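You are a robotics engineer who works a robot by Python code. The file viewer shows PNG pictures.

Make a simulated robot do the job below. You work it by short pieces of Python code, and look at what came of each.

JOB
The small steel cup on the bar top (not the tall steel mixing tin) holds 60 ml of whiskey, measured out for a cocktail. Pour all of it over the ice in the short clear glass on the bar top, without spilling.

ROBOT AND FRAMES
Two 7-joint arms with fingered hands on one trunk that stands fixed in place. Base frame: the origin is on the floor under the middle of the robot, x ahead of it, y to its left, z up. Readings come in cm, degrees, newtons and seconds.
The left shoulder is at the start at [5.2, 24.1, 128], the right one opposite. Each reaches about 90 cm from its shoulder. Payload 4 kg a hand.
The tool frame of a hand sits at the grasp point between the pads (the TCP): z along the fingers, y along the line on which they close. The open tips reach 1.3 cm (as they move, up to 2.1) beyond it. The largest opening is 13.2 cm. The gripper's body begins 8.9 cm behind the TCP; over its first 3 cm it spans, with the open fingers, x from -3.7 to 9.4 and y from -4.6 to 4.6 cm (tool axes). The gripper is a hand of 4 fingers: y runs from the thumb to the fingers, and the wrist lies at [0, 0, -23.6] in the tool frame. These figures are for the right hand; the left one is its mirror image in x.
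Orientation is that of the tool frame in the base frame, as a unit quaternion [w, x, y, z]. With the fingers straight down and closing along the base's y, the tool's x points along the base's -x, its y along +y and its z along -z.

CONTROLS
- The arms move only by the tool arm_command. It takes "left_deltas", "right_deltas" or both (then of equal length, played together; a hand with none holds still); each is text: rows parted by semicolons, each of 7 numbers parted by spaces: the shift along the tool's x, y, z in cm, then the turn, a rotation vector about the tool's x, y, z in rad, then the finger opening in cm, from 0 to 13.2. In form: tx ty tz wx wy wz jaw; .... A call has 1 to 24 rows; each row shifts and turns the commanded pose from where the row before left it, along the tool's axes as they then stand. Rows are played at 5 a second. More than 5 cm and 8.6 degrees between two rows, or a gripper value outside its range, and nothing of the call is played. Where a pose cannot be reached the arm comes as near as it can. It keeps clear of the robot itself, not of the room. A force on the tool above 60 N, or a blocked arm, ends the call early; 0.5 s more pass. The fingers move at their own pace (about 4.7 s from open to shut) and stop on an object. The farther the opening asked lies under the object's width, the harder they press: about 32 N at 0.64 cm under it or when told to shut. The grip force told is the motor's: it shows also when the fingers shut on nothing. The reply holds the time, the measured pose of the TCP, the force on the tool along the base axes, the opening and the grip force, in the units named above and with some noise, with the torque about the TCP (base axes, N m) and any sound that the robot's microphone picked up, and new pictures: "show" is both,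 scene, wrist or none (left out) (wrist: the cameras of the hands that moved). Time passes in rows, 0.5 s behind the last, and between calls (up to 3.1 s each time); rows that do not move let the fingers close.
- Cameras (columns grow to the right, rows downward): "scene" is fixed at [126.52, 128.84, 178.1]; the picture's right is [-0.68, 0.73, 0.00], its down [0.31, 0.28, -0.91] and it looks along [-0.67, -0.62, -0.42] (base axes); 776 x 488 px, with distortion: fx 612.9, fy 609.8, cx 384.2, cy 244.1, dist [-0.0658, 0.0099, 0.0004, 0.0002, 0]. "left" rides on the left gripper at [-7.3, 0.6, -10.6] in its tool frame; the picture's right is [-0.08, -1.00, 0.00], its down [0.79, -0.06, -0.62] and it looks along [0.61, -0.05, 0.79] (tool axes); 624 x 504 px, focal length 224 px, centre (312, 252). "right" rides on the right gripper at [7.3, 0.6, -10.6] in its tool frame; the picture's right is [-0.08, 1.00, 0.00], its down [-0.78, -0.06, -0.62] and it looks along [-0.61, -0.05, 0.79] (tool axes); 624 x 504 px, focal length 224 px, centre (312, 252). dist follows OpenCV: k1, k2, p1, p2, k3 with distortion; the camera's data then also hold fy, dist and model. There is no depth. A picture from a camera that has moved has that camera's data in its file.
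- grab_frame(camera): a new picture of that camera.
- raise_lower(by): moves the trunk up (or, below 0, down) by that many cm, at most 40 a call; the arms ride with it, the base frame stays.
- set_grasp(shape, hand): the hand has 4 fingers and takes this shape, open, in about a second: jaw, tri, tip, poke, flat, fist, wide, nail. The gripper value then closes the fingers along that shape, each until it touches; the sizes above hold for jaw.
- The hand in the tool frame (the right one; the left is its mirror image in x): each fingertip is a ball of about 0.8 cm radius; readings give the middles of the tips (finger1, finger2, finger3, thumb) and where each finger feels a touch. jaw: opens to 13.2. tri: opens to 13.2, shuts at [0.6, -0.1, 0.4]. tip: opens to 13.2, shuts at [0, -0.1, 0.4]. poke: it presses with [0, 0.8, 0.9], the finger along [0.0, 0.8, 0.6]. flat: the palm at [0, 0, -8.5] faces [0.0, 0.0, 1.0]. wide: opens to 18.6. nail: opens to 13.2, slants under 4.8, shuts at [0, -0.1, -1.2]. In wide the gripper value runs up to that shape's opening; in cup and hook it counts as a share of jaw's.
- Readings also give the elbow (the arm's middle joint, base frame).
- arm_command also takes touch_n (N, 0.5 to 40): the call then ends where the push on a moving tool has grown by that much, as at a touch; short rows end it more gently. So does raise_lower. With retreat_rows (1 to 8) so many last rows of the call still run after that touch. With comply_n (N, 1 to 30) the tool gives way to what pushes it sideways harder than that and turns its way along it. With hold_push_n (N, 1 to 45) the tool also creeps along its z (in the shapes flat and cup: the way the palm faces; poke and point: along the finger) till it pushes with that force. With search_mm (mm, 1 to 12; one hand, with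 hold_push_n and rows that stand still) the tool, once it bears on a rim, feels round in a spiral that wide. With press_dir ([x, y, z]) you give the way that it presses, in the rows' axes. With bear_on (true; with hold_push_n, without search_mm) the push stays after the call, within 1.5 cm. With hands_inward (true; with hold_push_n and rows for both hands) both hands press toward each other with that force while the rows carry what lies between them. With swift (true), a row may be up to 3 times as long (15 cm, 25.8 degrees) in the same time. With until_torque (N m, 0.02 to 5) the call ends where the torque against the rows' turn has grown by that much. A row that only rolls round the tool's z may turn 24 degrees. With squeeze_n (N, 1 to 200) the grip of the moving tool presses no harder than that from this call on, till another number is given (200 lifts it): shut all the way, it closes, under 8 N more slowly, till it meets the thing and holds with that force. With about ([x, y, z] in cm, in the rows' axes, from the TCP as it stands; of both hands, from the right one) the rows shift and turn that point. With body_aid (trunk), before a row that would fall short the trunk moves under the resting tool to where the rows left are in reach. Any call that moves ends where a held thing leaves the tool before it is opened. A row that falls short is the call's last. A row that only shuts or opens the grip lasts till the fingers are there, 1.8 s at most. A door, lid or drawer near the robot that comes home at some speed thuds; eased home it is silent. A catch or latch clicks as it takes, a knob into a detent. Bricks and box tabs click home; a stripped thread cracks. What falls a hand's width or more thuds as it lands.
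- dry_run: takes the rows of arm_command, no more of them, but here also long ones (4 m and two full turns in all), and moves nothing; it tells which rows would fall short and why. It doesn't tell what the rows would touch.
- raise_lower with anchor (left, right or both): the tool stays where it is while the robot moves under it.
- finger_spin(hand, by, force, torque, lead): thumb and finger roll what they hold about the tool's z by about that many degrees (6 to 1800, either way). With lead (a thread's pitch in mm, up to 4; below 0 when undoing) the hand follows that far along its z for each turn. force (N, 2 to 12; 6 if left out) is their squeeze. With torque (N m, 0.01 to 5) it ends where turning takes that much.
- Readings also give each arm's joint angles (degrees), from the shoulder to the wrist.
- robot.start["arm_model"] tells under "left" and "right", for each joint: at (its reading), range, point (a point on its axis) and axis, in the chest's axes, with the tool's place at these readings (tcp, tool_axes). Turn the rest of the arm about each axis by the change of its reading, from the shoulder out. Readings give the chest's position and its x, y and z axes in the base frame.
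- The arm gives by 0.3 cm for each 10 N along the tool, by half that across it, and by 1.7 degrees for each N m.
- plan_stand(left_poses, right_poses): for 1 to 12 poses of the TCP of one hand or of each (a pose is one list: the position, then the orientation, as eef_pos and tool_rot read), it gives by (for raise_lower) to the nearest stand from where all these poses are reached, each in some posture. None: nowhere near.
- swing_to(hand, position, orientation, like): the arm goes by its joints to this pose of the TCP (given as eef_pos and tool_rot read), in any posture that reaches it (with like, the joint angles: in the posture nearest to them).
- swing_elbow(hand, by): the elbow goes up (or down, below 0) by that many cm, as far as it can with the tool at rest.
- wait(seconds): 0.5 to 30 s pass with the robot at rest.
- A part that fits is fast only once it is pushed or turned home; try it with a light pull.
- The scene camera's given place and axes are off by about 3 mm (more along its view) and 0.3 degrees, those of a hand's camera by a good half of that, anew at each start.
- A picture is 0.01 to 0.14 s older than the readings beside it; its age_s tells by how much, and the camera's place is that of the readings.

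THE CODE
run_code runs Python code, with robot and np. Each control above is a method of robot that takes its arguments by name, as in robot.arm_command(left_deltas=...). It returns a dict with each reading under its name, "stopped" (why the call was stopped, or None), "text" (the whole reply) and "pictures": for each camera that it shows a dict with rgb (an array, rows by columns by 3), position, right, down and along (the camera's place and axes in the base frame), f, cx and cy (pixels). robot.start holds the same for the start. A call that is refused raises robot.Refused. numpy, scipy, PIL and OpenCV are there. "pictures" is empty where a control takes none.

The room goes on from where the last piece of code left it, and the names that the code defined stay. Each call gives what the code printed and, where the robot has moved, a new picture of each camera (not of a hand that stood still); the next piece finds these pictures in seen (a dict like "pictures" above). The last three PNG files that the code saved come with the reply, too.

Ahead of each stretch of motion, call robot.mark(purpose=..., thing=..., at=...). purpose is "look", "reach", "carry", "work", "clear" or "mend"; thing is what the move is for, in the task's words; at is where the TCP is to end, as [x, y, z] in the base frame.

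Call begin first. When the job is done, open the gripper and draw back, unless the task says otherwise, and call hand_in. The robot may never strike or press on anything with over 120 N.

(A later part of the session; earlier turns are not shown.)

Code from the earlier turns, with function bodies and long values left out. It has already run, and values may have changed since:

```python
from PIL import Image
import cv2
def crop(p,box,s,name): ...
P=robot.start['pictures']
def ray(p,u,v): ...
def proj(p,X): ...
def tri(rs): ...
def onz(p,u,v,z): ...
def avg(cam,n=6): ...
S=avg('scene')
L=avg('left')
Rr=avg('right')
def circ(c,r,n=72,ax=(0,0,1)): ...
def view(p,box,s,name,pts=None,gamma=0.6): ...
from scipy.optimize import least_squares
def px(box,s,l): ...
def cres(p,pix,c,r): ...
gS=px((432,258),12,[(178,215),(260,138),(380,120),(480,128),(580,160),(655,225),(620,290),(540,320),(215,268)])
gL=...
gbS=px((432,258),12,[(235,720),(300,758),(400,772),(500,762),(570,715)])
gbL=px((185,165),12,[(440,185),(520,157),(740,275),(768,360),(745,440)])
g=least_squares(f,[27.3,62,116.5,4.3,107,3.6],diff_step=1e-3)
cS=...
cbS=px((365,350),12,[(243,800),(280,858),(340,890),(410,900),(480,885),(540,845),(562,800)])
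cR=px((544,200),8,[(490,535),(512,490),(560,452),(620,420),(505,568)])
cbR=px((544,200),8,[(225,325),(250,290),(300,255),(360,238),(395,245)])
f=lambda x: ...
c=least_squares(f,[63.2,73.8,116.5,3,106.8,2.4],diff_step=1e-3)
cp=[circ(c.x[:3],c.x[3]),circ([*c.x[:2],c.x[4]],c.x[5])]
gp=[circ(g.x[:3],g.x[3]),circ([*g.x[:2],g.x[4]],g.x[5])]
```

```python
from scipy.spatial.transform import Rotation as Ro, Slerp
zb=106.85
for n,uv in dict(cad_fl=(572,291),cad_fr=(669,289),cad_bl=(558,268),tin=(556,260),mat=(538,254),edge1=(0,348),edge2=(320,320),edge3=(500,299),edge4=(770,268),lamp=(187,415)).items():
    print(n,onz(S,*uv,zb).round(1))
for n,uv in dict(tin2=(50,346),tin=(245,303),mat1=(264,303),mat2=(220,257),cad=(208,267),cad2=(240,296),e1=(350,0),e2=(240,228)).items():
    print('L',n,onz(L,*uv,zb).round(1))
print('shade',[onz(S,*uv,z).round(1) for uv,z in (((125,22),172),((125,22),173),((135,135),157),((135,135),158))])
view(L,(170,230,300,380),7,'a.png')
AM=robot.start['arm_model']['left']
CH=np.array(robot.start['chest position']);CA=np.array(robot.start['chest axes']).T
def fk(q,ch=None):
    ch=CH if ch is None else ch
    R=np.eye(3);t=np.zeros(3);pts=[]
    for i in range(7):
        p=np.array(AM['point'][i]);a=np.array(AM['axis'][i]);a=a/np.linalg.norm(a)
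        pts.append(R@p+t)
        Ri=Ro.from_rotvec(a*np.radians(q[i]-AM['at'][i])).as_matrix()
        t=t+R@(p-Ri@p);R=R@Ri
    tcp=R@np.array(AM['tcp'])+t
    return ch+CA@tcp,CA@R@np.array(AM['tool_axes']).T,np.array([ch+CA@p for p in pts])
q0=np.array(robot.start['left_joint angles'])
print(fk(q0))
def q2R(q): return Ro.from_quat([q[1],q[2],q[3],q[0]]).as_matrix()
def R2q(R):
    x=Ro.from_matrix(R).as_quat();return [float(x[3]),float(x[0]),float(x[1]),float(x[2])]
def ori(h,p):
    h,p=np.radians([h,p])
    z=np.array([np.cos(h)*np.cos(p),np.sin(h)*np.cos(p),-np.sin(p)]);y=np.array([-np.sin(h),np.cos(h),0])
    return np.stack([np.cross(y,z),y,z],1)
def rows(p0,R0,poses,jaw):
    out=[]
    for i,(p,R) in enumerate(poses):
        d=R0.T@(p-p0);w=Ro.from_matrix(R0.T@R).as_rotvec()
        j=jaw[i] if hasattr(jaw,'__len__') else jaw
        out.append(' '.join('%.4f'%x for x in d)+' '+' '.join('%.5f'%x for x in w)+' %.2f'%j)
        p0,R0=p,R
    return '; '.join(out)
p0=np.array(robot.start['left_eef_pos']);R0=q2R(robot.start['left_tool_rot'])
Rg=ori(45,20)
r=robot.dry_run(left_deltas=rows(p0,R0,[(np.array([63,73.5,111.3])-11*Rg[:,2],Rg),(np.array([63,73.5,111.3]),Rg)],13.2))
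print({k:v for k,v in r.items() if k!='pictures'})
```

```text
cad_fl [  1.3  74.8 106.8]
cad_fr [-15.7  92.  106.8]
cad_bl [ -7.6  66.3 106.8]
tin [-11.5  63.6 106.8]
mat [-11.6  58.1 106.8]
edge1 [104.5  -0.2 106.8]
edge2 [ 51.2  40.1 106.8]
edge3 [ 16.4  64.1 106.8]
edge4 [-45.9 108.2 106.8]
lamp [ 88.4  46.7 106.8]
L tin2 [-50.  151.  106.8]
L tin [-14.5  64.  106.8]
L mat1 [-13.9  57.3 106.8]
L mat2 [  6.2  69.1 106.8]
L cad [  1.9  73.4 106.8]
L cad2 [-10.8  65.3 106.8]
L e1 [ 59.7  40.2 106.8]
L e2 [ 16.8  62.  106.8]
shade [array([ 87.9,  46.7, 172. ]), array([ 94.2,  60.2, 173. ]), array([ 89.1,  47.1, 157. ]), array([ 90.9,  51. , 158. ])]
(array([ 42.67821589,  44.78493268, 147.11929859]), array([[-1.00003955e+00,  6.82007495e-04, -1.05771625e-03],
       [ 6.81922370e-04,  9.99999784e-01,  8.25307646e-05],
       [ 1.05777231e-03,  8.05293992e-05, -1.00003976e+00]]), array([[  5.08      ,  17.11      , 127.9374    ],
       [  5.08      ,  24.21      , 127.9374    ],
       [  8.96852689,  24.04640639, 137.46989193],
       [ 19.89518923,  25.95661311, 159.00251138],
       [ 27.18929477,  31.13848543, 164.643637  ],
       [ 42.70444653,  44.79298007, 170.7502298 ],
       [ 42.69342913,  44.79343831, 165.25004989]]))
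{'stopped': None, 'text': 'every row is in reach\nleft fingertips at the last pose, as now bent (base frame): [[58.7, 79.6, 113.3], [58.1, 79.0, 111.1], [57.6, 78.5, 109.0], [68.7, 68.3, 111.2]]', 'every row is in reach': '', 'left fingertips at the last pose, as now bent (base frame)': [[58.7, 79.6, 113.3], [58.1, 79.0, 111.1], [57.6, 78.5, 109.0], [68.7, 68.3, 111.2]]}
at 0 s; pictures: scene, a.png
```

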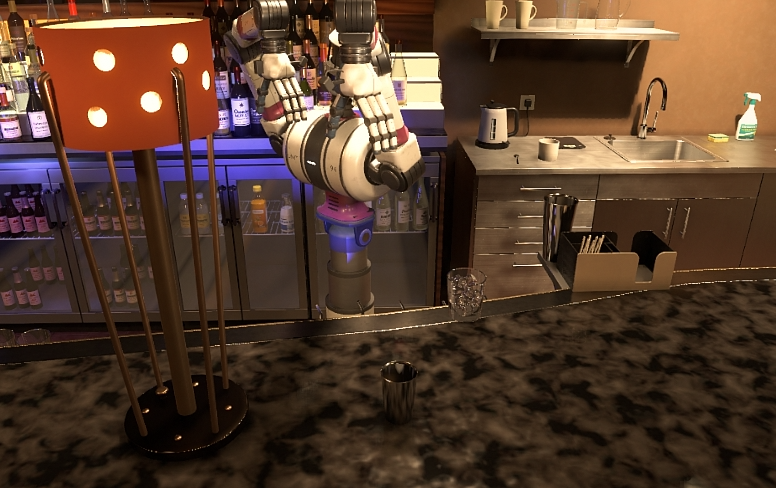

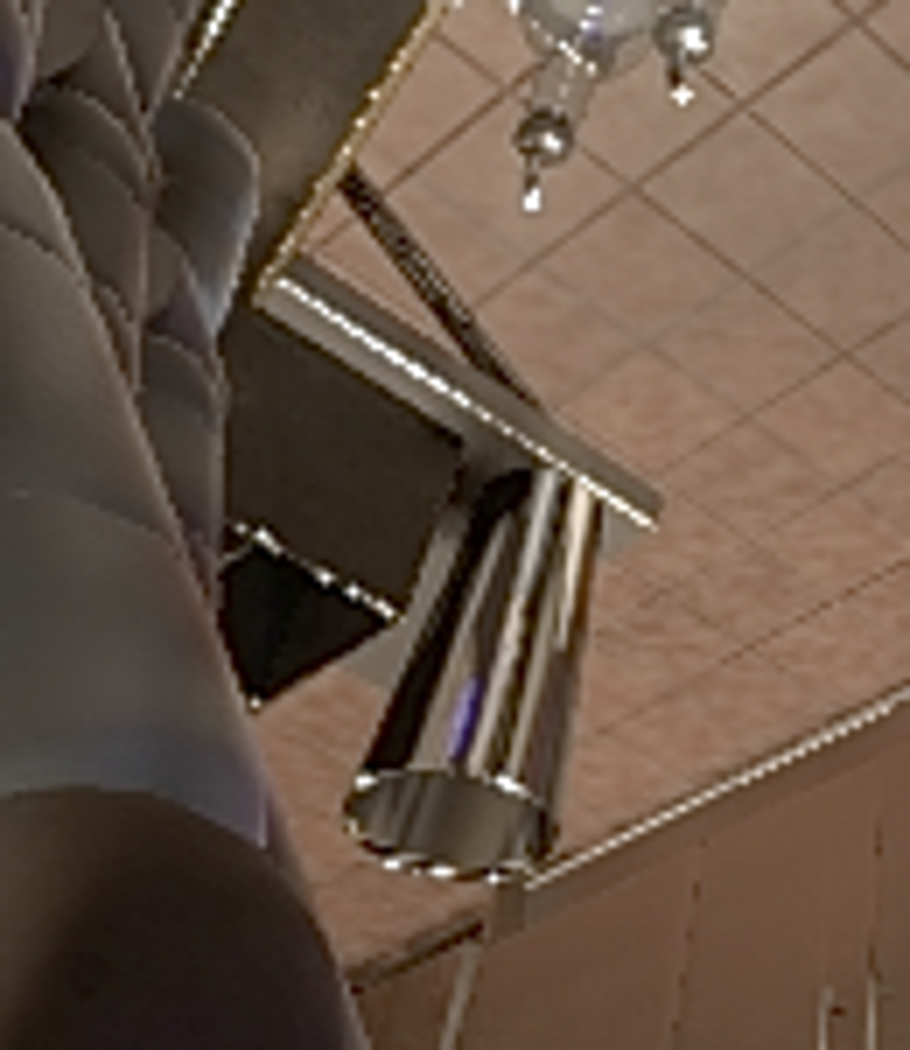

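```python
CUP=np.array([63.0,73.5,zb]);HC=9.3;RC=3.05
GL=np.array([27.35,62.05,116.6]);RG=4.25
lo,hi=np.array(AM['range']).T
def ik(q,p,R,it=30):
    q=q.copy()
    for _ in range(it):
        pp,RR,_p=fk(q)
        e=np.r_[(p-pp)/30,Ro.from_matrix(R@RR.T).as_rotvec()]
        if np.linalg.norm(e)<1e-3:break
        J=np.zeros((6,7))
        for i in range(7):
            d=q.copy();d[i]+=0.1;p2,R2,_p=fk(d)
            J[:,i]=np.r_[(p2-pp)/30,Ro.from_matrix(R2@RR.T).as_rotvec()]/np.radians(.1)
        q=np.clip(q+np.degrees(J.T@np.linalg.solve(J@J.T+1e-3*np.eye(6),e)),lo,hi)
    return q,np.linalg.norm(e)
def hv(a): a=np.radians(a);return np.array([np.cos(a),np.sin(a),0])
Z=np.array([0,0,1.])
GH=4.4;GD=0.8
def pourpose(hg,phi,pit,th,lip):
    Ru=ori(hg,pit);d=hv(hg+phi)
    T=Ro.from_rotvec(np.cross(Z,d)*np.radians(th)).as_matrix()
    off=GD*Ru[:,2]+(HC-GH)*Z+RC*d
    return lip-T@off,T@Ru
def track(q,a,b,n=8):
    sl=Slerp([0,1],Ro.from_matrix([a[1],b[1]]))
    for t in np.linspace(0,1,n+1)[1:]:
        q,e=ik(q,a[0]+(b[0]-a[0])*t,sl(t).as_matrix())
    return q,e
pit=20
Rg=ori(45,pit);pg=CUP+GH*Z-GD*Rg[:,2]
W=[(p0,R0),(pg-11*Rg[:,2],Rg),(pg,Rg),(pg+12*Z,Rg)]
q=q0
for a,b in zip(W,W[1:]):
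    q,e=track(q,a,b,15);print(q.round(),round(e,3),fk(q)[2][3].round())
ql=q
for hg,phi in ((20,-90),(45,-90),(30,-60),(45,-60),(45,-45),(70,-45),(90,-60),(100,-90),(100,-45)):
    d=hv(hg+phi)
    V=[W[-1]]+[pourpose(hg,phi,pit,th,GL+dz*Z-dd*d) for th,dz,dd in ((25,9,2),(60,3,1.3),(90,2,1),(118,2.5,0.5))]
    print('==',hg,phi,robot.dry_run(left_deltas=rows(p0,R0,W[1:]+V[1:],6))['text'].split('\nleft fingertips')[0])
    q=ql
    for a,b in zip(V,V[1:]):
        q,e=track(q,a,b);print(q.round(),round(e,3),fk(q)[2][3].round(),fk(q)[2][5].round())
```

```text
[155.  50. -14. 109.  18.  52.  46.] 0.0 [ 17.  51. 146.]
[132.  51.  -1.  82.  18.  38.  47.] 0.001 [ 23.  51. 140.]
[148.  42. -13.  84.  35.  29.  37.] 0.001 [ 21.  48. 148.]
== 20 -90 every row is in reach
[170.  25. -92. 131. -69.  72.  91.] 0.001 [ 10.  42. 157.] [  5.  57. 130.]
[163.  33. -86. 137. -50.  86.  45.] 0.0 [ 13.  46. 154.] [  6.  54. 124.]
[157.  36. -81. 140. -41. 101.  15.] 0.001 [ 16.  47. 152.] [  7.  52. 122.]
[152.  37. -77. 142. -38. 115. -13.] 0.001 [ 18.  47. 150.] [  7.  50. 120.]
== 45 -90 left hand would fall short: row 4, 5, 6, 7 (row 4: joint 4 at its end (1 is at the shoulder); short by 4.6 cm and 3.0 degrees; the last pose is in reach with the trunk moved by -25.0 cm; with body_aid the robot looks for a place from which the rows are in reach)
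[170.  16. -82. 144. -33.  63.  79.] 0.124 [ 11.  36. 160.] [  9.  50. 131.]
[148.  22. -70. 144. -10.  86.  51.] 0.217 [ 22.  40. 153.] [ 13.  49. 125.]
[134.  19. -62. 144.   6.  98.  33.] 0.233 [ 29.  38. 149.] [ 15.  48. 122.]
[124.  14. -57. 144.  19. 106.  17.] 0.223 [ 33.  35. 144.] [ 17.  46. 120.]
== 30 -60 left hand would fall short: row 5, 6, 7 (row 5: joint 4 at its end (1 is at the shoulder); short by 0.8 cm and 11.0 degrees; the last pose is in reach with the trunk moved by -5.0 cm; with body_aid the robot looks for a place from which the rows are in reach)
[170.  11. -92. 140. -69.  54. 102.] 0.001 [ 11.  34. 161.] [  6.  52. 135.]
[144.   1. -84. 144. -46.  49.  80.] 0.064 [ 25.  28. 155.] [ 13.  48. 134.]
[123. -15. -82. 144. -33.  38.  73.] 0.105 [ 34.  18. 146.] [ 21.  44. 134.]
[107. -23. -81. 144. -17.  21.  56.] 0.144 [ 37.  14. 137.] [ 24.  42. 130.]
== 45 -60 left hand would fall short: row 4, 5, 6 (row 4: joint 1, 4 at its end (1 is at the shoulder); short by 6.1 cm and 4.0 degrees; another posture of the arm reaches the last pose; with body_aid the robot looks for a place from which the rows are in reach)
[170.   3. -83. 144. -44.  43.  95.] 0.183 [ 12.  29. 161.] [ 10.  49. 137.]
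[142.  -9. -76. 144. -32.  33.  87.] 0.157 [ 27.  22. 154.] [ 18.  46. 135.]
[125. -22. -74. 143. -31.  12.  84.] 0.001 [ 33.  14. 146.] [ 25.  42. 133.]
[114. -23. -72. 136. -42.  -7.  85.] 0.184 [ 35.  13. 140.] [ 29.  43. 130.]
== 45 -45 left hand would fall short: row 4, 5 (row 4: joint 1, 4 at its end (1 is at the shoulder); short by 6.0 cm and 4.0 degrees; another posture of the arm reaches the last pose; with body_aid the robot looks for a place from which the rows are in reach)
[170.  -2. -83. 144. -55.  36. 110.] 0.17 [ 12.  26. 162.] [ 10.  48. 139.]
[160.  -7. -67. 141. -65.   2. 118.] 0.0 [ 18.  23. 160.] [ 19.  46. 138.]
[162.  -0. -47. 128. -58. -39. 101.] 0.0 [ 18.  26. 160.] [ 30.  46. 138.]
[149.   1. -40. 115. -54. -62.  86.] 0.0 [ 25.  27. 156.] [ 39.  46. 135.]
== 70 -45 left hand would fall short: row 4, 5 (row 4: joint 1, 4 at its end (1 is at the shoulder); short by 7.1 cm and 6.0 degrees; another posture of the arm reaches the last pose; with body_aid the robot looks for a place from which the rows are in reach)
[170. -13. -57. 144.  31.  18.  65.] 0.296 [ 13.  19. 161.] [ 20.  42. 140.]
[139. -19. -69. 135.  27. -22.  60.] 0.0 [ 28.  15. 152.] [ 27.  44. 138.]
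[124. -16. -74. 115.  12. -51.  59.] 0.0 [ 34.  18. 146.] [ 36.  48. 138.]
[115.  -8. -73.  95.  -1. -73.  52.] 0.0 [ 37.  22. 141.] [ 45.  52. 135.]
== 90 -60 left hand would fall short: row 4 (row 4: joint 4 at its end (1 is at the shoulder); short by 1.3 cm and 1.0 degrees; another posture of the arm reaches the last pose; with body_aid the robot looks for a place from which the rows are in reach)
[170.  -2. -37. 144.  86.  44.  33.] 0.049 [ 14.  25. 161.] [ 26.  38. 135.]
[163.   8. -33. 131. 113.  58. -14.] 0.0 [ 17.  30. 159.] [ 32.  42. 134.]
[156.  15. -29. 114. 122.  79. -46.] 0.0 [ 21.  35. 157.] [ 39.  46. 133.]
[144.  19. -26.  99. 123.  97. -73.] 0.0 [ 26.  37. 152.] [ 45.  50. 130.]
== 100 -90 every row is in reach
[166.  14. -29. 142.  82.  73.  44.] 0.0 [ 16.  34. 159.] [ 28.  39. 130.]
[149.  15. -26. 135.  90.  79.  18.] 0.001 [ 24.  35. 155.] [ 31.  39. 124.]
[142.  14. -25. 130.  93.  85. -10.] 0.001 [ 28.  33. 152.] [ 34.  40. 122.]
[137.  11. -25. 127.  92.  90. -37.] 0.001 [ 30.  32. 150.] [ 35.  40. 120.]
== 100 -45 every row is in reach
[170.   0. -30. 137. 109.  52.  24.] 0.004 [ 14.  26. 161.] [ 30.  38. 137.]
[168.  17. -30. 118. 129.  71. -17.] 0.0 [ 15.  36. 159.] [ 36.  46. 138.]
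[160.  29. -27.  95. 138.  96. -45.] 0.0 [ 18.  42. 154.] [ 42.  55. 138.]
[140.  30. -30.  71. 146. 115. -79.] 0.006 [ 26.  43. 148.] [ 47.  62. 135.]
at 0 s; pictures: scene
```

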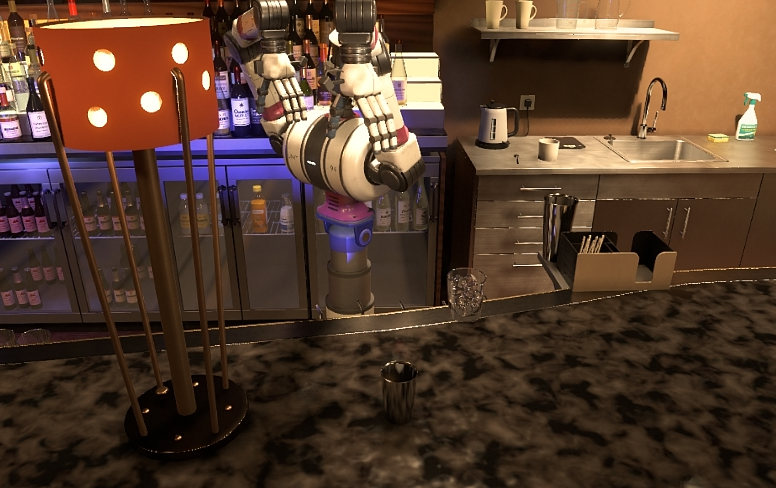

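```python
for h0 in (55,65):
  Rg=ori(h0,pit);pg=CUP+GH*Z-GD*Rg[:,2]
  W=[(p0,R0),(pg-10*Rg[:,2],Rg),(pg,Rg),(pg+10*Z,Rg)]
  q=q0
  for a,b in zip(W,W[1:]):
    q,e=track(q,a,b,15);print(q.round(),round(e,3),fk(q)[2][3].round())
  ql=q
  for hg,phi in ((110,-70),(115,-75),(110,-90)):
    d=hv(hg+phi)
    V=[W[-1]]+[pourpose(hg,phi,pit,th,GL+dz*Z-dd*d) for th,dz,dd in ((25,11,1),(60,3,1.3),(90,2,1),(118,2.5,0.5))]
    print('==',h0,hg,phi,robot.dry_run(left_deltas=rows(p0,R0,W[1:]+V[1:]+V[-2::-1]+[W[2]],6))['text'].split('\nleft fingertips')[0])
    q=ql
    for a,b in zip(V,V[1:]):
        q,e=track(q,a,b);print(q.round(),round(e,3),fk(q)[2][3].round(),fk(q)[2][5].round())
```

```text
[140.  29. -16. 103.  35.  49.  64.] 0.0 [ 27.  41. 149.]
[126.  33. -14.  79.  36.  37.  60.] 0.0 [ 30.  44. 142.]
[137.  28. -21.  81.  47.  29.  50.] 0.0 [ 28.  41. 148.]
== 55 110 -70 every row is in reach
[162.   0. -31. 130. 112.  62.  24.] 0.0 [ 18.  26. 160.] [ 34.  39. 135.]
[154.  12. -27. 120. 121.  75.  -6.] 0.0 [ 22.  33. 156.] [ 38.  43. 131.]
[148.  19. -25. 107. 124.  92. -37.] 0.0 [ 25.  37. 153.] [ 43.  47. 130.]
[139.  24. -22.  94. 122. 107. -66.] 0.0 [ 28.  39. 149.] [ 47.  50. 127.]
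== 55 115 -75 every row is in reach
[159.   1. -31. 127. 115.  66.  25.] 0.0 [ 20.  27. 159.] [ 36.  40. 135.]
[150.  13. -27. 118. 122.  78.  -4.] 0.0 [ 24.  33. 155.] [ 39.  43. 129.]
[144.  19. -24. 106. 123.  94. -34.] 0.0 [ 26.  36. 152.] [ 43.  47. 128.]
[137.  22. -22.  96. 120. 107. -63.] 0.001 [ 28.  38. 149.] [ 47.  49. 125.]
== 55 110 -90 every row is in reach
[156.  -0. -33. 133. 103.  62.  33.] 0.0 [ 21.  26. 158.] [ 33.  40. 132.]
[142.   6. -29. 128. 107.  71.  10.] 0.001 [ 28.  29. 153.] [ 35.  41. 124.]
[137.   8. -28. 122. 108.  81. -18.] 0.001 [ 30.  30. 151.] [ 38.  41. 122.]
[133.   8. -27. 119. 104.  88. -45.] 0.001 [ 32.  30. 149.] [ 39.  42. 120.]
[126.   2. -32.  96.  60.  31.  76.] 0.0 [ 35.  27. 146.]
[113.  13. -35.  73.  67.  23.  67.] 0.001 [ 37.  33. 139.]
[124.   9. -40.  75.  82.  17.  48.] 0.001 [ 34.  32. 144.]
== 65 110 -70 every row is in reach
[156.  -8. -37. 130. 120.  51.  18.] 0.0 [ 21.  21. 158.] [ 34.  39. 135.]
[150.   6. -32. 120. 127.  68. -11.] 0.0 [ 25.  29. 156.] [ 38.  43. 131.]
[145.  14. -29. 107. 129.  87. -41.] 0.0 [ 27.  34. 153.] [ 43.  47. 130.]
[137.  19. -27.  94. 126. 102. -69.] 0.0 [ 29.  37. 149.] [ 47.  50. 127.]
== 65 115 -75 every row is in reach
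[153.  -7. -37. 127. 123.  56.  19.] 0.0 [ 23.  22. 157.] [ 36.  40. 135.]
[146.   6. -32. 118. 127.  71.  -9.] 0.0 [ 26.  29. 155.] [ 39.  43. 129.]
[141.  13. -29. 106. 128.  88. -38.] 0.001 [ 28.  33. 152.] [ 43.  47. 128.]
[135.  17. -27.  96. 124. 102. -66.] 0.001 [ 30.  36. 149.] [ 47.  49. 125.]
== 65 110 -90 every row is in reach
[148. -11. -42. 133. 112.  47.  27.] 0.0 [ 25.  19. 155.] [ 33.  40. 132.]
[136.  -4. -36. 128. 115.  59.   5.] 0.001 [ 31.  24. 151.] [ 35.  41. 124.]
[132.  -1. -34. 122. 114.  71. -22.] 0.001 [ 33.  25. 149.] [ 38.  41. 122.]
[129.   0. -33. 119. 109.  79. -48.] 0.001 [ 34.  26. 147.] [ 39.  42. 120.]
at 0 s; pictures: scene
```

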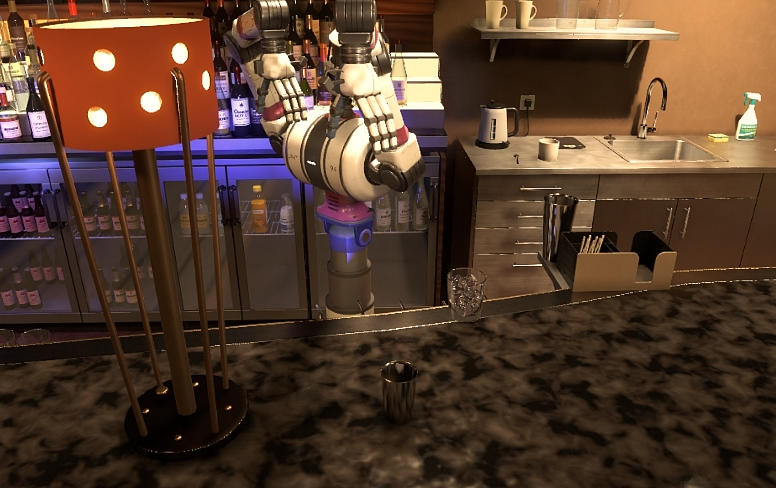

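```python
H0=60
Rg=ori(H0,pit);pg=CUP+GH*Z-GD*Rg[:,2]
def ss(t): t=np.clip(t,0,1);return t*t*(3-2*t)
cur=[p0.copy(),R0.copy()]
def brief(r):
    print(r['stopped'],{k:v for k,v in r.items() if k.startswith('left') or k in('clock','chest position') or 'sound' in k or 'heard' in k})
def go(poses,jaw,check=True,**kw):
    txt=rows(cur[0],cur[1],poses,jaw)
    if check:
        t=robot.dry_run(left_deltas=txt)['text']
        if not t.startswith('every row'):
            print(t);raise RuntimeError('short')
    r=robot.arm_command(left_deltas=txt,**kw)
    cur[0],cur[1]=poses[-1][0].copy(),poses[-1][1].copy()
    brief(r)
    print('err',(np.array(r['left_eef_pos'])-cur[0]).round(2),np.degrees(Ro.from_matrix(q2R(r['left_tool_rot'])@cur[1].T).as_rotvec()).round(1))
    return r
pre=pg-9*Rg[:,2]
sl=Slerp([0,1],Ro.from_matrix([R0,Rg]))
ctrl=pre-8*Rg[:,2]+5*Z
N=22;poses=[];jw=[]
for i in range(1,N+1):
    s=ss(i/N)
    poses.append(((1-s)**2*p0+2*s*(1-s)*ctrl+s*s*pre,sl(s).as_matrix()));jw.append(13.2 if i<10 else 10.0)
robot.mark(purpose='reach',thing='small steel cup',at=pre.tolist())
r=go(poses,jw)
print(r['text'])
```

```text
None {'clock': 4.8, 'left_eef_pos': [58.36, 65.52, 114.62], 'left_tool_rot': [0.496, -0.41, 0.709, 0.289], 'left_contact_force': [0.3, 0.3, 1.0], 'left_wrist_torque': [0.03, 0.01, 0.0], 'left_opening': 9.71, 'left_grasp_force': 0.0, 'left_shape': 'jaw', 'left_fingertips': [[-2.33, 5.67, 0.45], [-0.02, 5.71, 0.5], [2.25, 5.62, 0.46], [-0.03, -6.01, 0.41]], 'left_joint angles': [132.7, 17.4, -21.6, 98.2, 46.2, 42.0, 69.7], 'left_elbow': [31.11, 35.75, 147.79], "left joints allow a turn about the tool's z of": [220.0, -150.0], 'chest position': [3.12, -0.08, 128.05]}
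err [-0.04 -0.    0.02] [0.1 0.1 0.2]
clock: 4.8
left_eef_pos: [58.36, 65.52, 114.62]
left_tool_rot: [0.496, -0.41, 0.709, 0.289]
left_contact_force: [0.3, 0.3, 1.0]
left_wrist_torque: [0.03, 0.01, 0.0]
left_opening: 9.71
left_grasp_force: 0.0
left_shape: jaw
left_fingertips: [[-2.33, 5.67, 0.45], [-0.02, 5.71, 0.5], [2.25, 5.62, 0.46], [-0.03, -6.01, 0.41]]
left_joint angles: [132.7, 17.4, -21.6, 98.2, 46.2, 42.0, 69.7]
left_elbow: [31.11, 35.75, 147.79]
right_eef_pos: [31.39, 5.14, 144.77]
right_tool_rot: [-0.001, 0.0, 1.0, 0.001]
right_contact_force: [0.4, 0.4, -0.2]
right_wrist_torque: [0.01, -0.01, 0.01]
right_opening: 13.2
right_grasp_force: 0.1
right_shape: jaw
right_fingertips: [[2.32, 7.37, 0.55], [-0.01, 7.42, 0.57], [-2.29, 7.39, 0.41], [-0.04, -7.54, 0.43]]
right_joint angles: [156.9, 2.9, 75.8, 74.0, -23.9, -101.6, -20.6]
right_elbow: [19.52, -22.9, 159.38]
left joints allow a turn about the tool's z of: [220.0, -150.0]
trunk travel left (down, up): [-29.1, 6.0]
chest position: [3.12, -0.08, 128.05]
chest axes: [[1.0, 0.0, -0.0063], [0.0, 1.0, 0.0001], [0.0063, -0.0001, 1.0]]
at 5 s; pictures: scene, left
```

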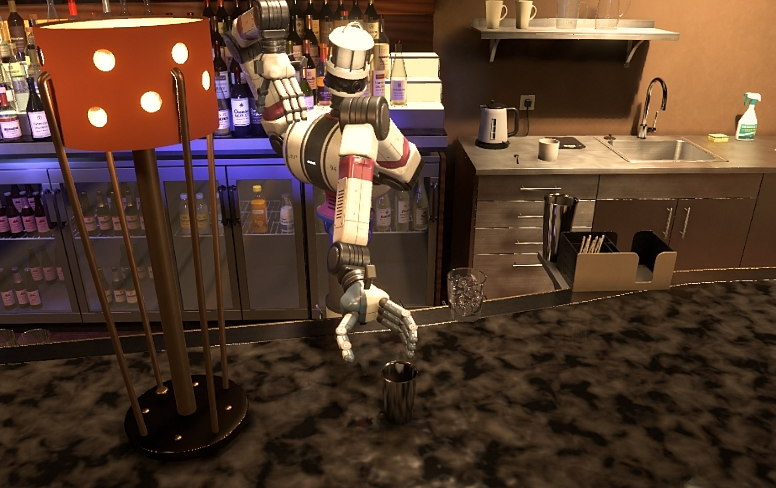

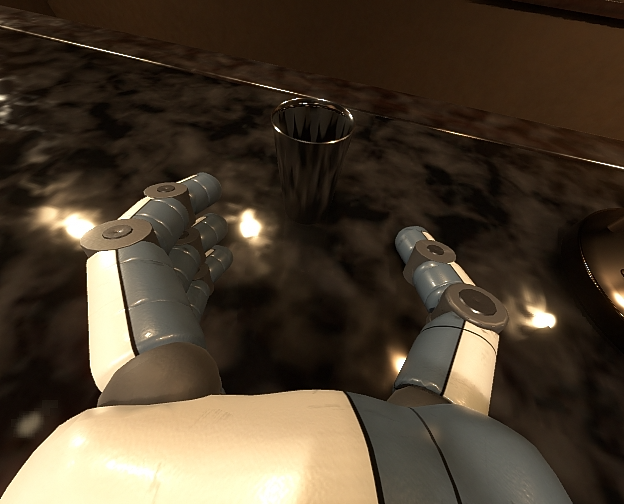

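```python
L2=seen['left']
view(L2,(255,85,375,235),7,'a.png',cp,gamma=0.45)
view(L2,(255,85,375,235),7,'b.png',None,gamma=0.45)
Rm=q2R(r['left_tool_rot']);tips=np.array(r['left_eef_pos'])+np.array(r['left_fingertips'])@Rm.T
view(seen['scene'],(320,260,440,430),6,'c.png',[circ(t,.8,12,S['along']) for t in tips])
print(proj(L2,tips))
```

```text
[[203.65098458 188.69485156]
 [212.02404794 226.44962922]
 [220.19793316 257.12311259]
 [409.73830725 240.08348251]]
at 5 s; pictures: a.png, b.png, c.png
```

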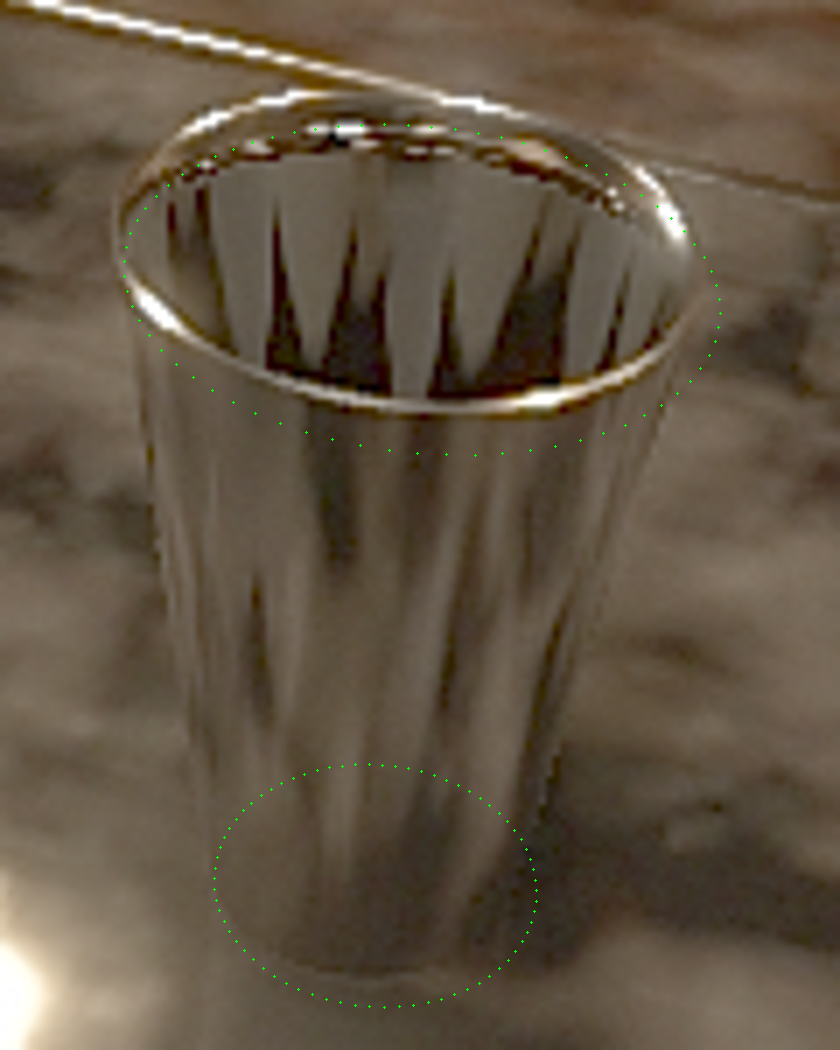

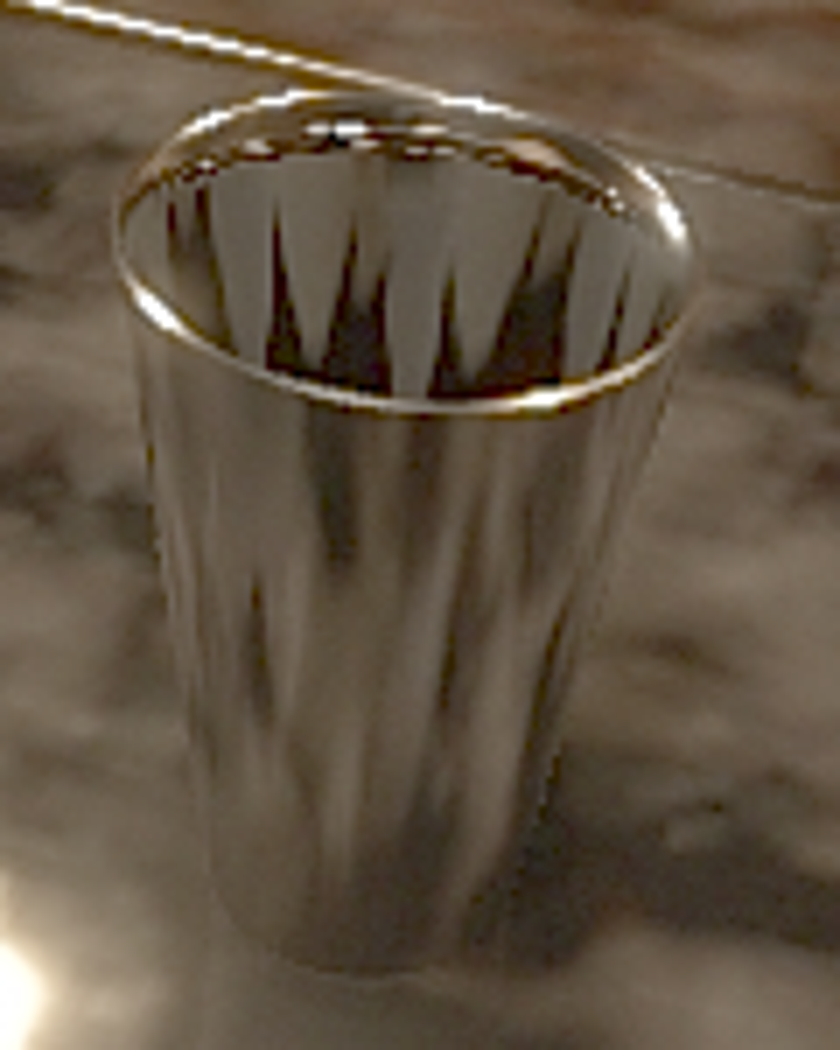

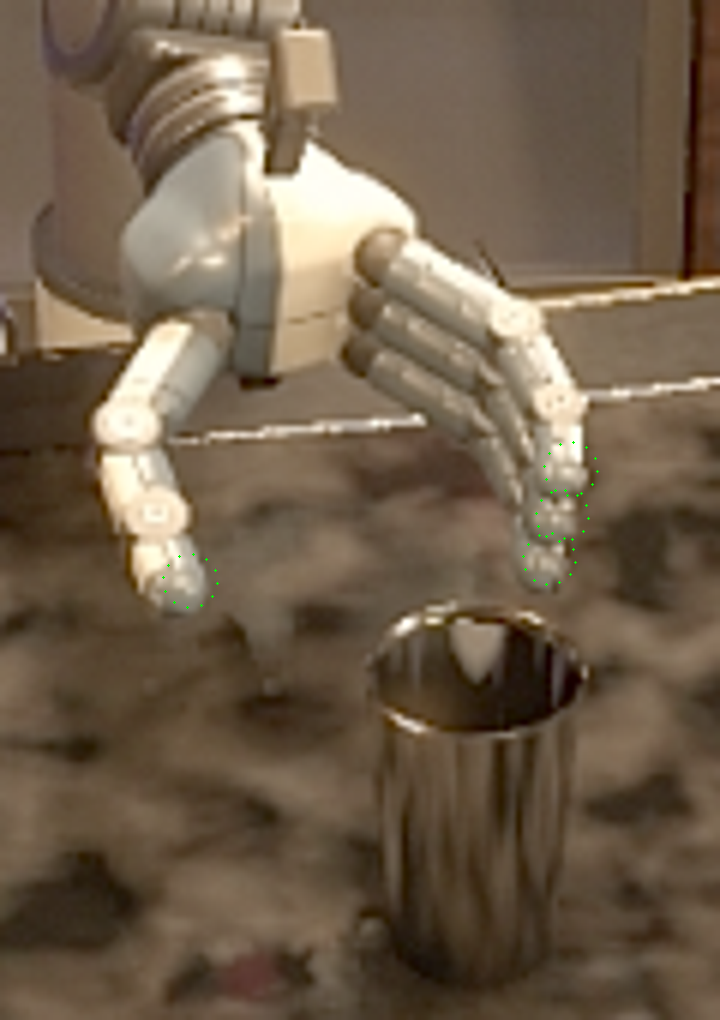

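```python
def fixS(p):
    p=dict(p);p['cx']=384.2-1.4;p['cy']=244.1+0.7;return p
Sc=fixS(S)
cL=px((255,85),7,[(115,225),(145,160),(210,115),(300,90),(380,90),(470,98),(570,128),(650,172),(688,230),(695,290),(650,365),(545,405),(440,413),(330,398),(230,365),(150,315)])
cbL=px((255,85),7,[(212,880),(240,935),(290,965),(360,977),(430,968),(490,925)])
f=lambda x: cres(Sc,cS,x[:3],x[3])+cres(L2,cL,x[:3],x[3])+cres(Sc,cbS,[x[0],x[1],x[4]],x[5])+cres(L2,cbL,[x[0],x[1],x[4]],x[5])
c=least_squares(f,[63.2,73.8,116.5,3,107,2.3],diff_step=3e-4);print(c.x,np.round(c.fun,1))
f=lambda x: cres(Sc,gS,x[:3],x[3])+cres(L,gL,x[:3],x[3])+cres(Sc,gbS,[x[0],x[1],x[4]],x[5])+cres(L,gbL,[x[0],x[1],x[4]],x[5])
g=least_squares(f,[27.3,62,116.5,4.3,107,3.6],diff_step=5e-4);print(g.x,np.round(g.fun,1))
```

```text
[ 62.91992434  73.85418285 116.39519826   3.10593152 106.98154374
   2.34354115] [0.8 0.3 0.8 0.7 0.1 0.4 0.2 0.2 0.2 0.3 1.  0.4 0.7 0.3 0.4 0.7 0.1 0.3
 0.3 0.6 0.7 1.1 0.4 0.3 0.2 0.3 0.3 0.2 0.5 0.3 0.3 0.2 0.3 0.7 0.8 0.6
 0.9 0.4 0.3 0.4 0.9]
[ 27.1978945   62.16304566 116.68561693   4.19117455 107.02406266
   3.45439226] [1.8 0.2 0.4 0.6 0.9 0.7 0.2 0.1 1.2 0.6 0.1 0.1 1.1 0.9 1.1 0.3 0.8 0.5
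 0.5 0.1 0.6 0.6 0.  0.1 0.7 0.5 0.7 0.9 0.  0.8]
at 5 s; pictures: none, as the robot has not moved
```

```python
zb=107.0;CUP=np.array([62.92,73.85,zb]);HC=9.4;RC=3.08;GL=np.array([27.22,62.1,116.7])
GH=4.5;GD=0.35
pg=CUP+GH*Z-GD*Rg[:,2]+0.12*Rg[:,1]
a=cur[0].copy();N=9
poses=[(a+(pg-a)*ss(i/N),Rg) for i in range(1,N+1)]
jw=[9.7]*5+[9,8.3,7.6,7.2]
poses+=[(pg,Rg)]*3;jw+=[0,0,0]
robot.mark(purpose='reach',thing='small steel cup',at=pg.tolist())
r=go(poses,jw,squeeze_n=14)
print(r['text'])
```

```text
None {'clock': 9.0, 'left_eef_pos': [62.63, 73.45, 111.64], 'left_tool_rot': [0.496, -0.41, 0.709, 0.289], 'left_contact_force': [0.1, -0.3, -0.1], 'left_mean force': [0.48, 0.19, 0.21], 'left_wrist_torque': [-0.01, 0.02, 0.03], 'left_opening': 4.85, 'left_grasp_force': 14.0, 'left_shape': 'jaw', 'left_fingertips': [[-2.36, 3.13, 0.47], [0.0, 3.14, 0.48], [2.3, 2.94, 0.47], [0.13, -3.49, 0.25]], 'left_touch': [[-2.25, 2.6, 0.33], [-0.02, 2.41, 0.49], [2.23, 2.31, 0.56], [0.03, -2.81, 0.27]], 'left_joint angles': [120.5, 24.9, -21.7, 75.2, 48.8, 32.1, 63.3], 'left_elbow': [32.71, 39.48, 140.97], "left joints allow a turn about the tool's z of": [360.0, -150.0], 'chest position': [3.1, -0.06, 128.05]}
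err [-0.02 -0.18  0.02] [0.1 0.1 0.2]
clock: 9.0
left_eef_pos: [62.63, 73.45, 111.64]
left_tool_rot: [0.496, -0.41, 0.709, 0.289]
left_contact_force: [0.1, -0.3, -0.1]
left_mean force: [0.48, 0.19, 0.21]
left_wrist_torque: [-0.01, 0.02, 0.03]
left_opening: 4.85
left_grasp_force: 14.0
left_shape: jaw
left_fingertips: [[-2.36, 3.13, 0.47], [0.0, 3.14, 0.48], [2.3, 2.94, 0.47], [0.13, -3.49, 0.25]]
left_touch: [[-2.25, 2.6, 0.33], [-0.02, 2.41, 0.49], [2.23, 2.31, 0.56], [0.03, -2.81, 0.27]]
left_joint angles: [120.5, 24.9, -21.7, 75.2, 48.8, 32.1, 63.3]
left_elbow: [32.71, 39.48, 140.97]
right_eef_pos: [31.36, 5.17, 144.78]
right_tool_rot: [-0.001, 0.0, 1.0, 0.0]
right_contact_force: [0.5, 0.0, -0.4]
right_mean force: [-0.15, -0.1, 0.06]
right_wrist_torque: [-0.03, -0.02, 0.0]
right_opening: 13.2
right_grasp_force: 0.1
right_shape: jaw
right_fingertips: [[2.32, 7.37, 0.55], [-0.01, 7.42, 0.57], [-2.29, 7.39, 0.41], [-0.04, -7.54, 0.43]]
right_joint angles: [156.9, 2.9, 75.8, 74.0, -23.9, -101.6, -20.6]
right_elbow: [19.52, -22.9, 159.38]
left joints allow a turn about the tool's z of: [360.0, -150.0]
trunk travel left (down, up): [-29.1, 6.0]
chest position: [3.1, -0.06, 128.05]
chest axes: [[1.0, 0.0, -0.0061], [0.0, 1.0, -0.0001], [0.0061, 0.0001, 1.0]]
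at 9 s; pictures: scene, left
```

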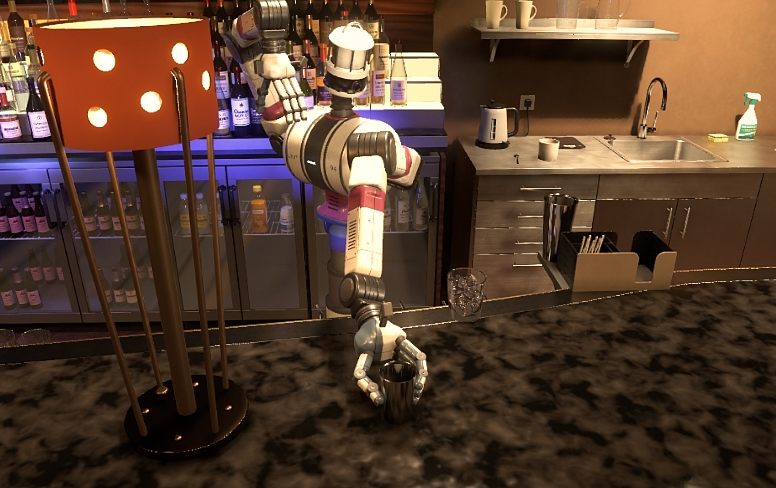

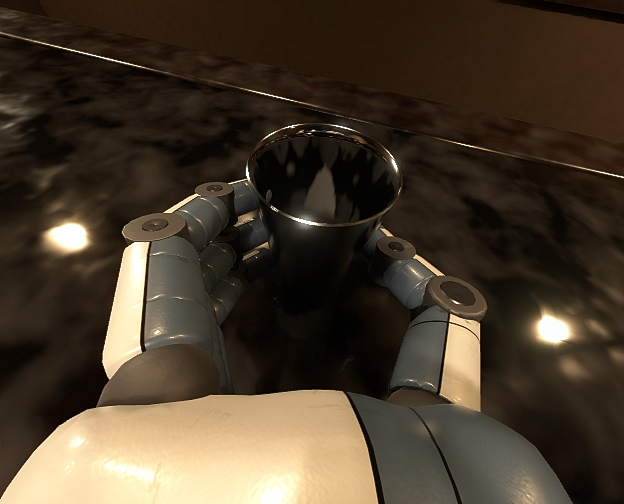

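```python
L3=seen['left'];rg=r
pm=np.array(r['left_eef_pos']);Rm=q2R(r['left_tool_rot'])
view(L3,(225,105,425,345),4,'a.png',[circ(CUP+HC*Z,3.1),circ(CUP,2.34)],gamma=0.5)
view(fixS(seen['scene']),(345,320,445,435),8,'b.png',[circ(CUP+HC*Z,3.1),circ(CUP,2.34)])
print('rim in tool',Rm.T@(CUP+HC*Z-pm), 'cam',Rm.T@(L3['position']-pm))
def ontool(p,u,v,x):
    o,d=ray(p,u,v);o=Rm.T@(o-pm);d=Rm.T@d
    return o+d*(x-o[0])/d[0]
print(ontool(L3,456,295,-1.1),ontool(L3,396,247,-1),ontool(L3,154,227,-3.4),ontool(L3,213,189,-3.3),ontool(L3,425,395,-0.5))
```

```text
rim in tool [-4.64217161 -0.03822684 -1.16210217] cam [ -7.24918108   0.4247676  -10.50724732]
[-1.1        -5.59601172 -4.78927436] [-1.         -4.20637027 -1.73452239] [-3.4         4.78297586 -4.84990812] [-3.3         4.17181374 -1.67373745] [-0.5        -3.27297947 -8.05779379]
at 9 s; pictures: a.png, b.png
```

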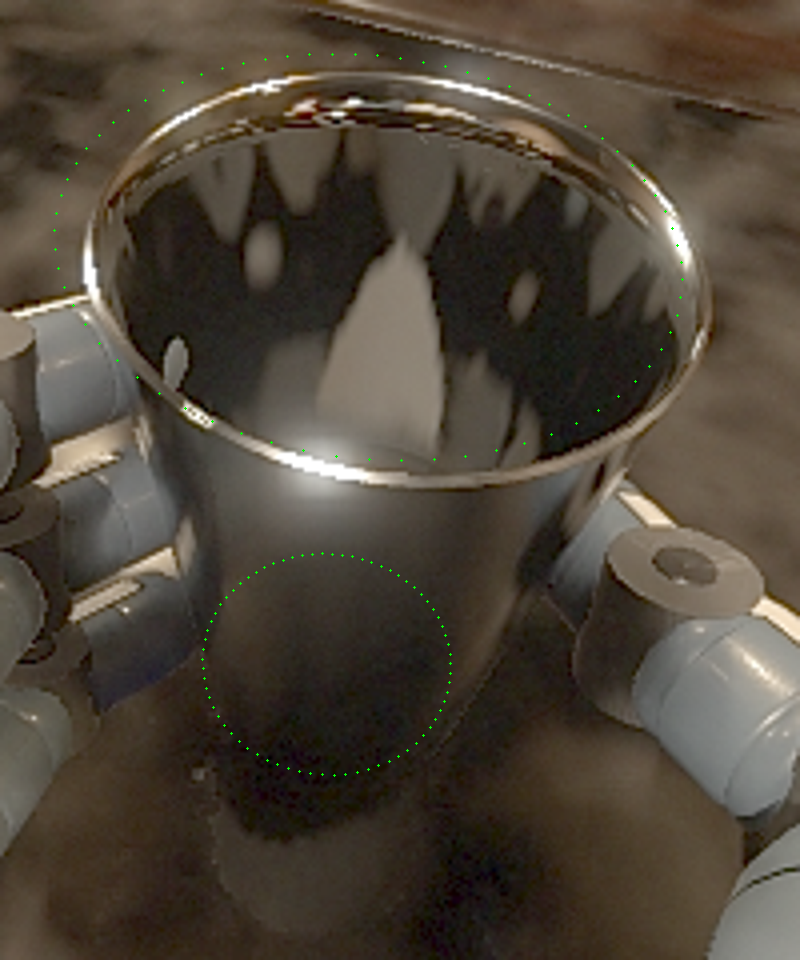

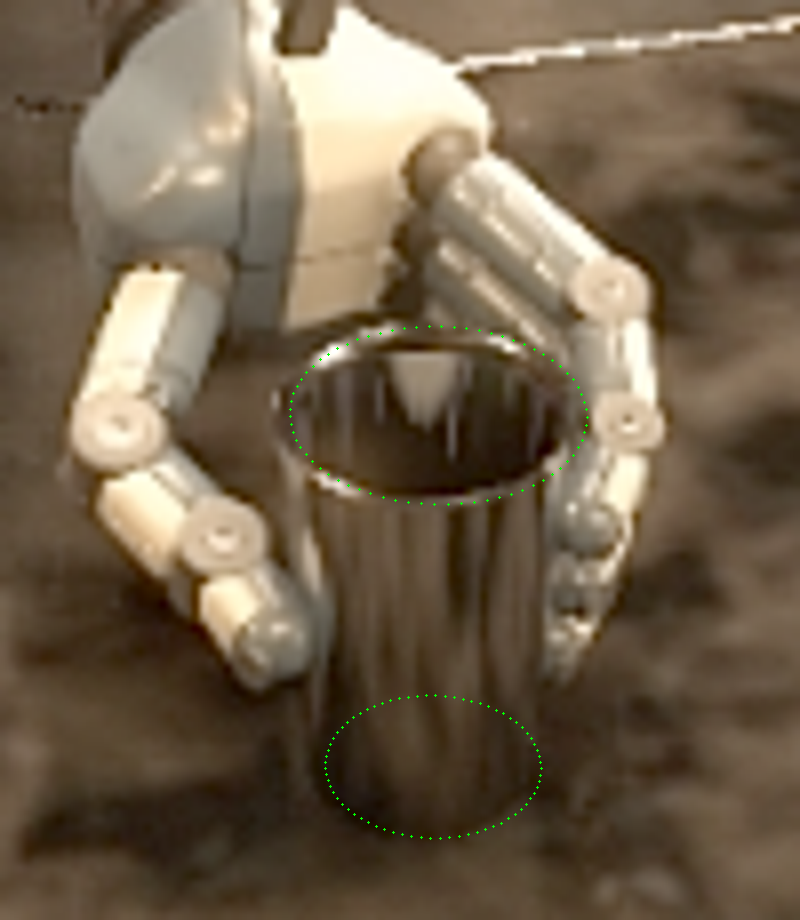

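```python
c3=px((225,105),4,[(85,260),(100,190),(170,120),(260,80),(370,72),(470,82),(590,128),(680,220),(710,310),(690,380),(620,442),(540,478),(440,487),(320,472),(195,422),(120,345)])
s3=px((345,320),8,[(272,410),(330,350),(390,328),(505,338),(570,395),(520,485),(465,503),(400,502),(320,485)])
f=lambda x: cres(Sc,s3,x[:3],3.1)+cres(L3,c3,x[:3],3.1)
c=least_squares(f,[63.1,73.6,116.4],diff_step=3e-4);print(c.x,np.round(c.fun,1))
pmc=L3['position']-Rm@np.array([-7.3,.6,-10.6]);print(pmc,pg)
rimT=Rg.T@(c.x-pg);axT=Rg.T@Z;print(rimT,axT)
def cuppose(hg,phi,th,lip):
    Ru=ori(hg,pit);d=hv(hg+phi)
    T=Ro.from_rotvec(np.cross(Z,d)*np.radians(th)).as_matrix()
    return lip-T@(Ru@rimT+RC*d),T@Ru
def seg(a,b,r,n=6): return [(np.array(a)+(np.array(b)-np.array(a))*t,r) for t in np.linspace(0,1,n)]
hand=seg([.1,-3.5,.25],[0,-4.5,-1.5],1.0)+seg([0,-4.5,-1.5],[0,-6,-4.6],1.4)+seg([0,-6,-4.6],[0,-3.5,-9],1.6)+seg([-8,0,-10.5],[-4,0,-11],2.2)+seg([0,0,-12],[0,0,-24],5.5)
cupT=[(p,0) for t in np.linspace(0,1,12) for p in circ(rimT-axT*HC*t,3.1 if t==0 else 2.9-.55*t,24,axT)]
glass=np.vstack([circ(GL-Z*9.7*t,4.25-.75*t,48) for t in np.linspace(0,1,10)]+[circ(GL-.3*Z,k,24) for k in (0.5,1.5,2.5,3.5)])
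def clear(p,R):
    o=[]
    for grp in (hand,cupT):
        X=p+np.array([a for a,b in grp])@R.T;rr=np.array([b for a,b in grp])
        o.append(round(float((np.linalg.norm(X[:,None]-glass[None],axis=2).min(1)-rr).min()),2))
    return o
for hg,phi in ((110,-90),(110,-80),(112,-70),(112,-60)):
    d=hv(hg+phi);print(hg,phi,[(th,clear(*cuppose(hg,phi,th,GL+dz*Z-dd*d))) for th,dz,dd in ((40,6,2),(50,4.3,1.8),(60,3,1.6),(70,2.3,1.4),(80,2,1.2),(90,1.8,1),(115,1.8,0.5))])
# spill angle
zz=np.linspace(.2,9.4,93);xx=np.linspace(-3,3,121)
for th in range(50,92,4):
    t=np.radians(th);rr=2.25+.6*zz/9.4
    w=2*np.sqrt(np.clip(rr[:,None]**2-xx[None]**2,0,None))
    h=zz[:,None]*np.cos(t)-xx[None]*np.sin(t)
    print(th,round((w*(h<9.4*np.cos(t)-2.95*np.sin(t))).sum()*.1*.05,1),end='; ')
```

```text
[ 63.09138084  73.53536194 116.31743114] [0.1 0.6 0.1 0.7 0.6 0.2 0.2 0.2 0.6 0.1 0.2 0.1 0.8 0.1 0.5 0.7 1.3 0.5
 0.2 0.3 0.9 0.2 0.1 0.5 1. ]
[ 62.81656411  73.42366324 111.56004862] [ 62.65163074  73.62517081 111.61970705]
[-4.46301714 -0.42573919 -1.47318756] [-0.93969262  0.         -0.34202014]
110 -90 [(40, [0.52, 2.67]), (50, [-0.67, 2.19]), (60, [-0.75, 1.71]), (70, [-0.45, 1.58]), (80, [-0.31, 1.83]), (90, [-0.13, 2.14]), (115, [0.59, 2.08])]
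110 -80 [(40, [1.02, 2.68]), (50, [0.02, 2.2]), (60, [-0.21, 1.72]), (70, [-0.05, 1.59]), (80, [0.15, 1.85]), (90, [0.36, 2.14]), (115, [1.33, 2.09])]
112 -70 [(40, [1.47, 2.68]), (50, [0.62, 2.19]), (60, [0.39, 1.71]), (70, [0.47, 1.58]), (80, [0.66, 1.83]), (90, [0.92, 2.14]), (115, [2.03, 2.09])]
112 -60 [(40, [1.87, 2.66]), (50, [1.26, 2.18]), (60, [1.03, 1.7]), (70, [1.06, 1.57]), (80, [1.24, 1.82]), (90, [1.49, 2.14]), (115, [2.62, 2.08])]
50 110.3; 54 99.4; 58 86.5; 62 71.5; 66 55.3; 70 39.8; 74 25.7; 78 13.6; 82 4.3; 86 0.0; 90 0.0;
at 9 s; pictures: none, as the robot has not moved
```

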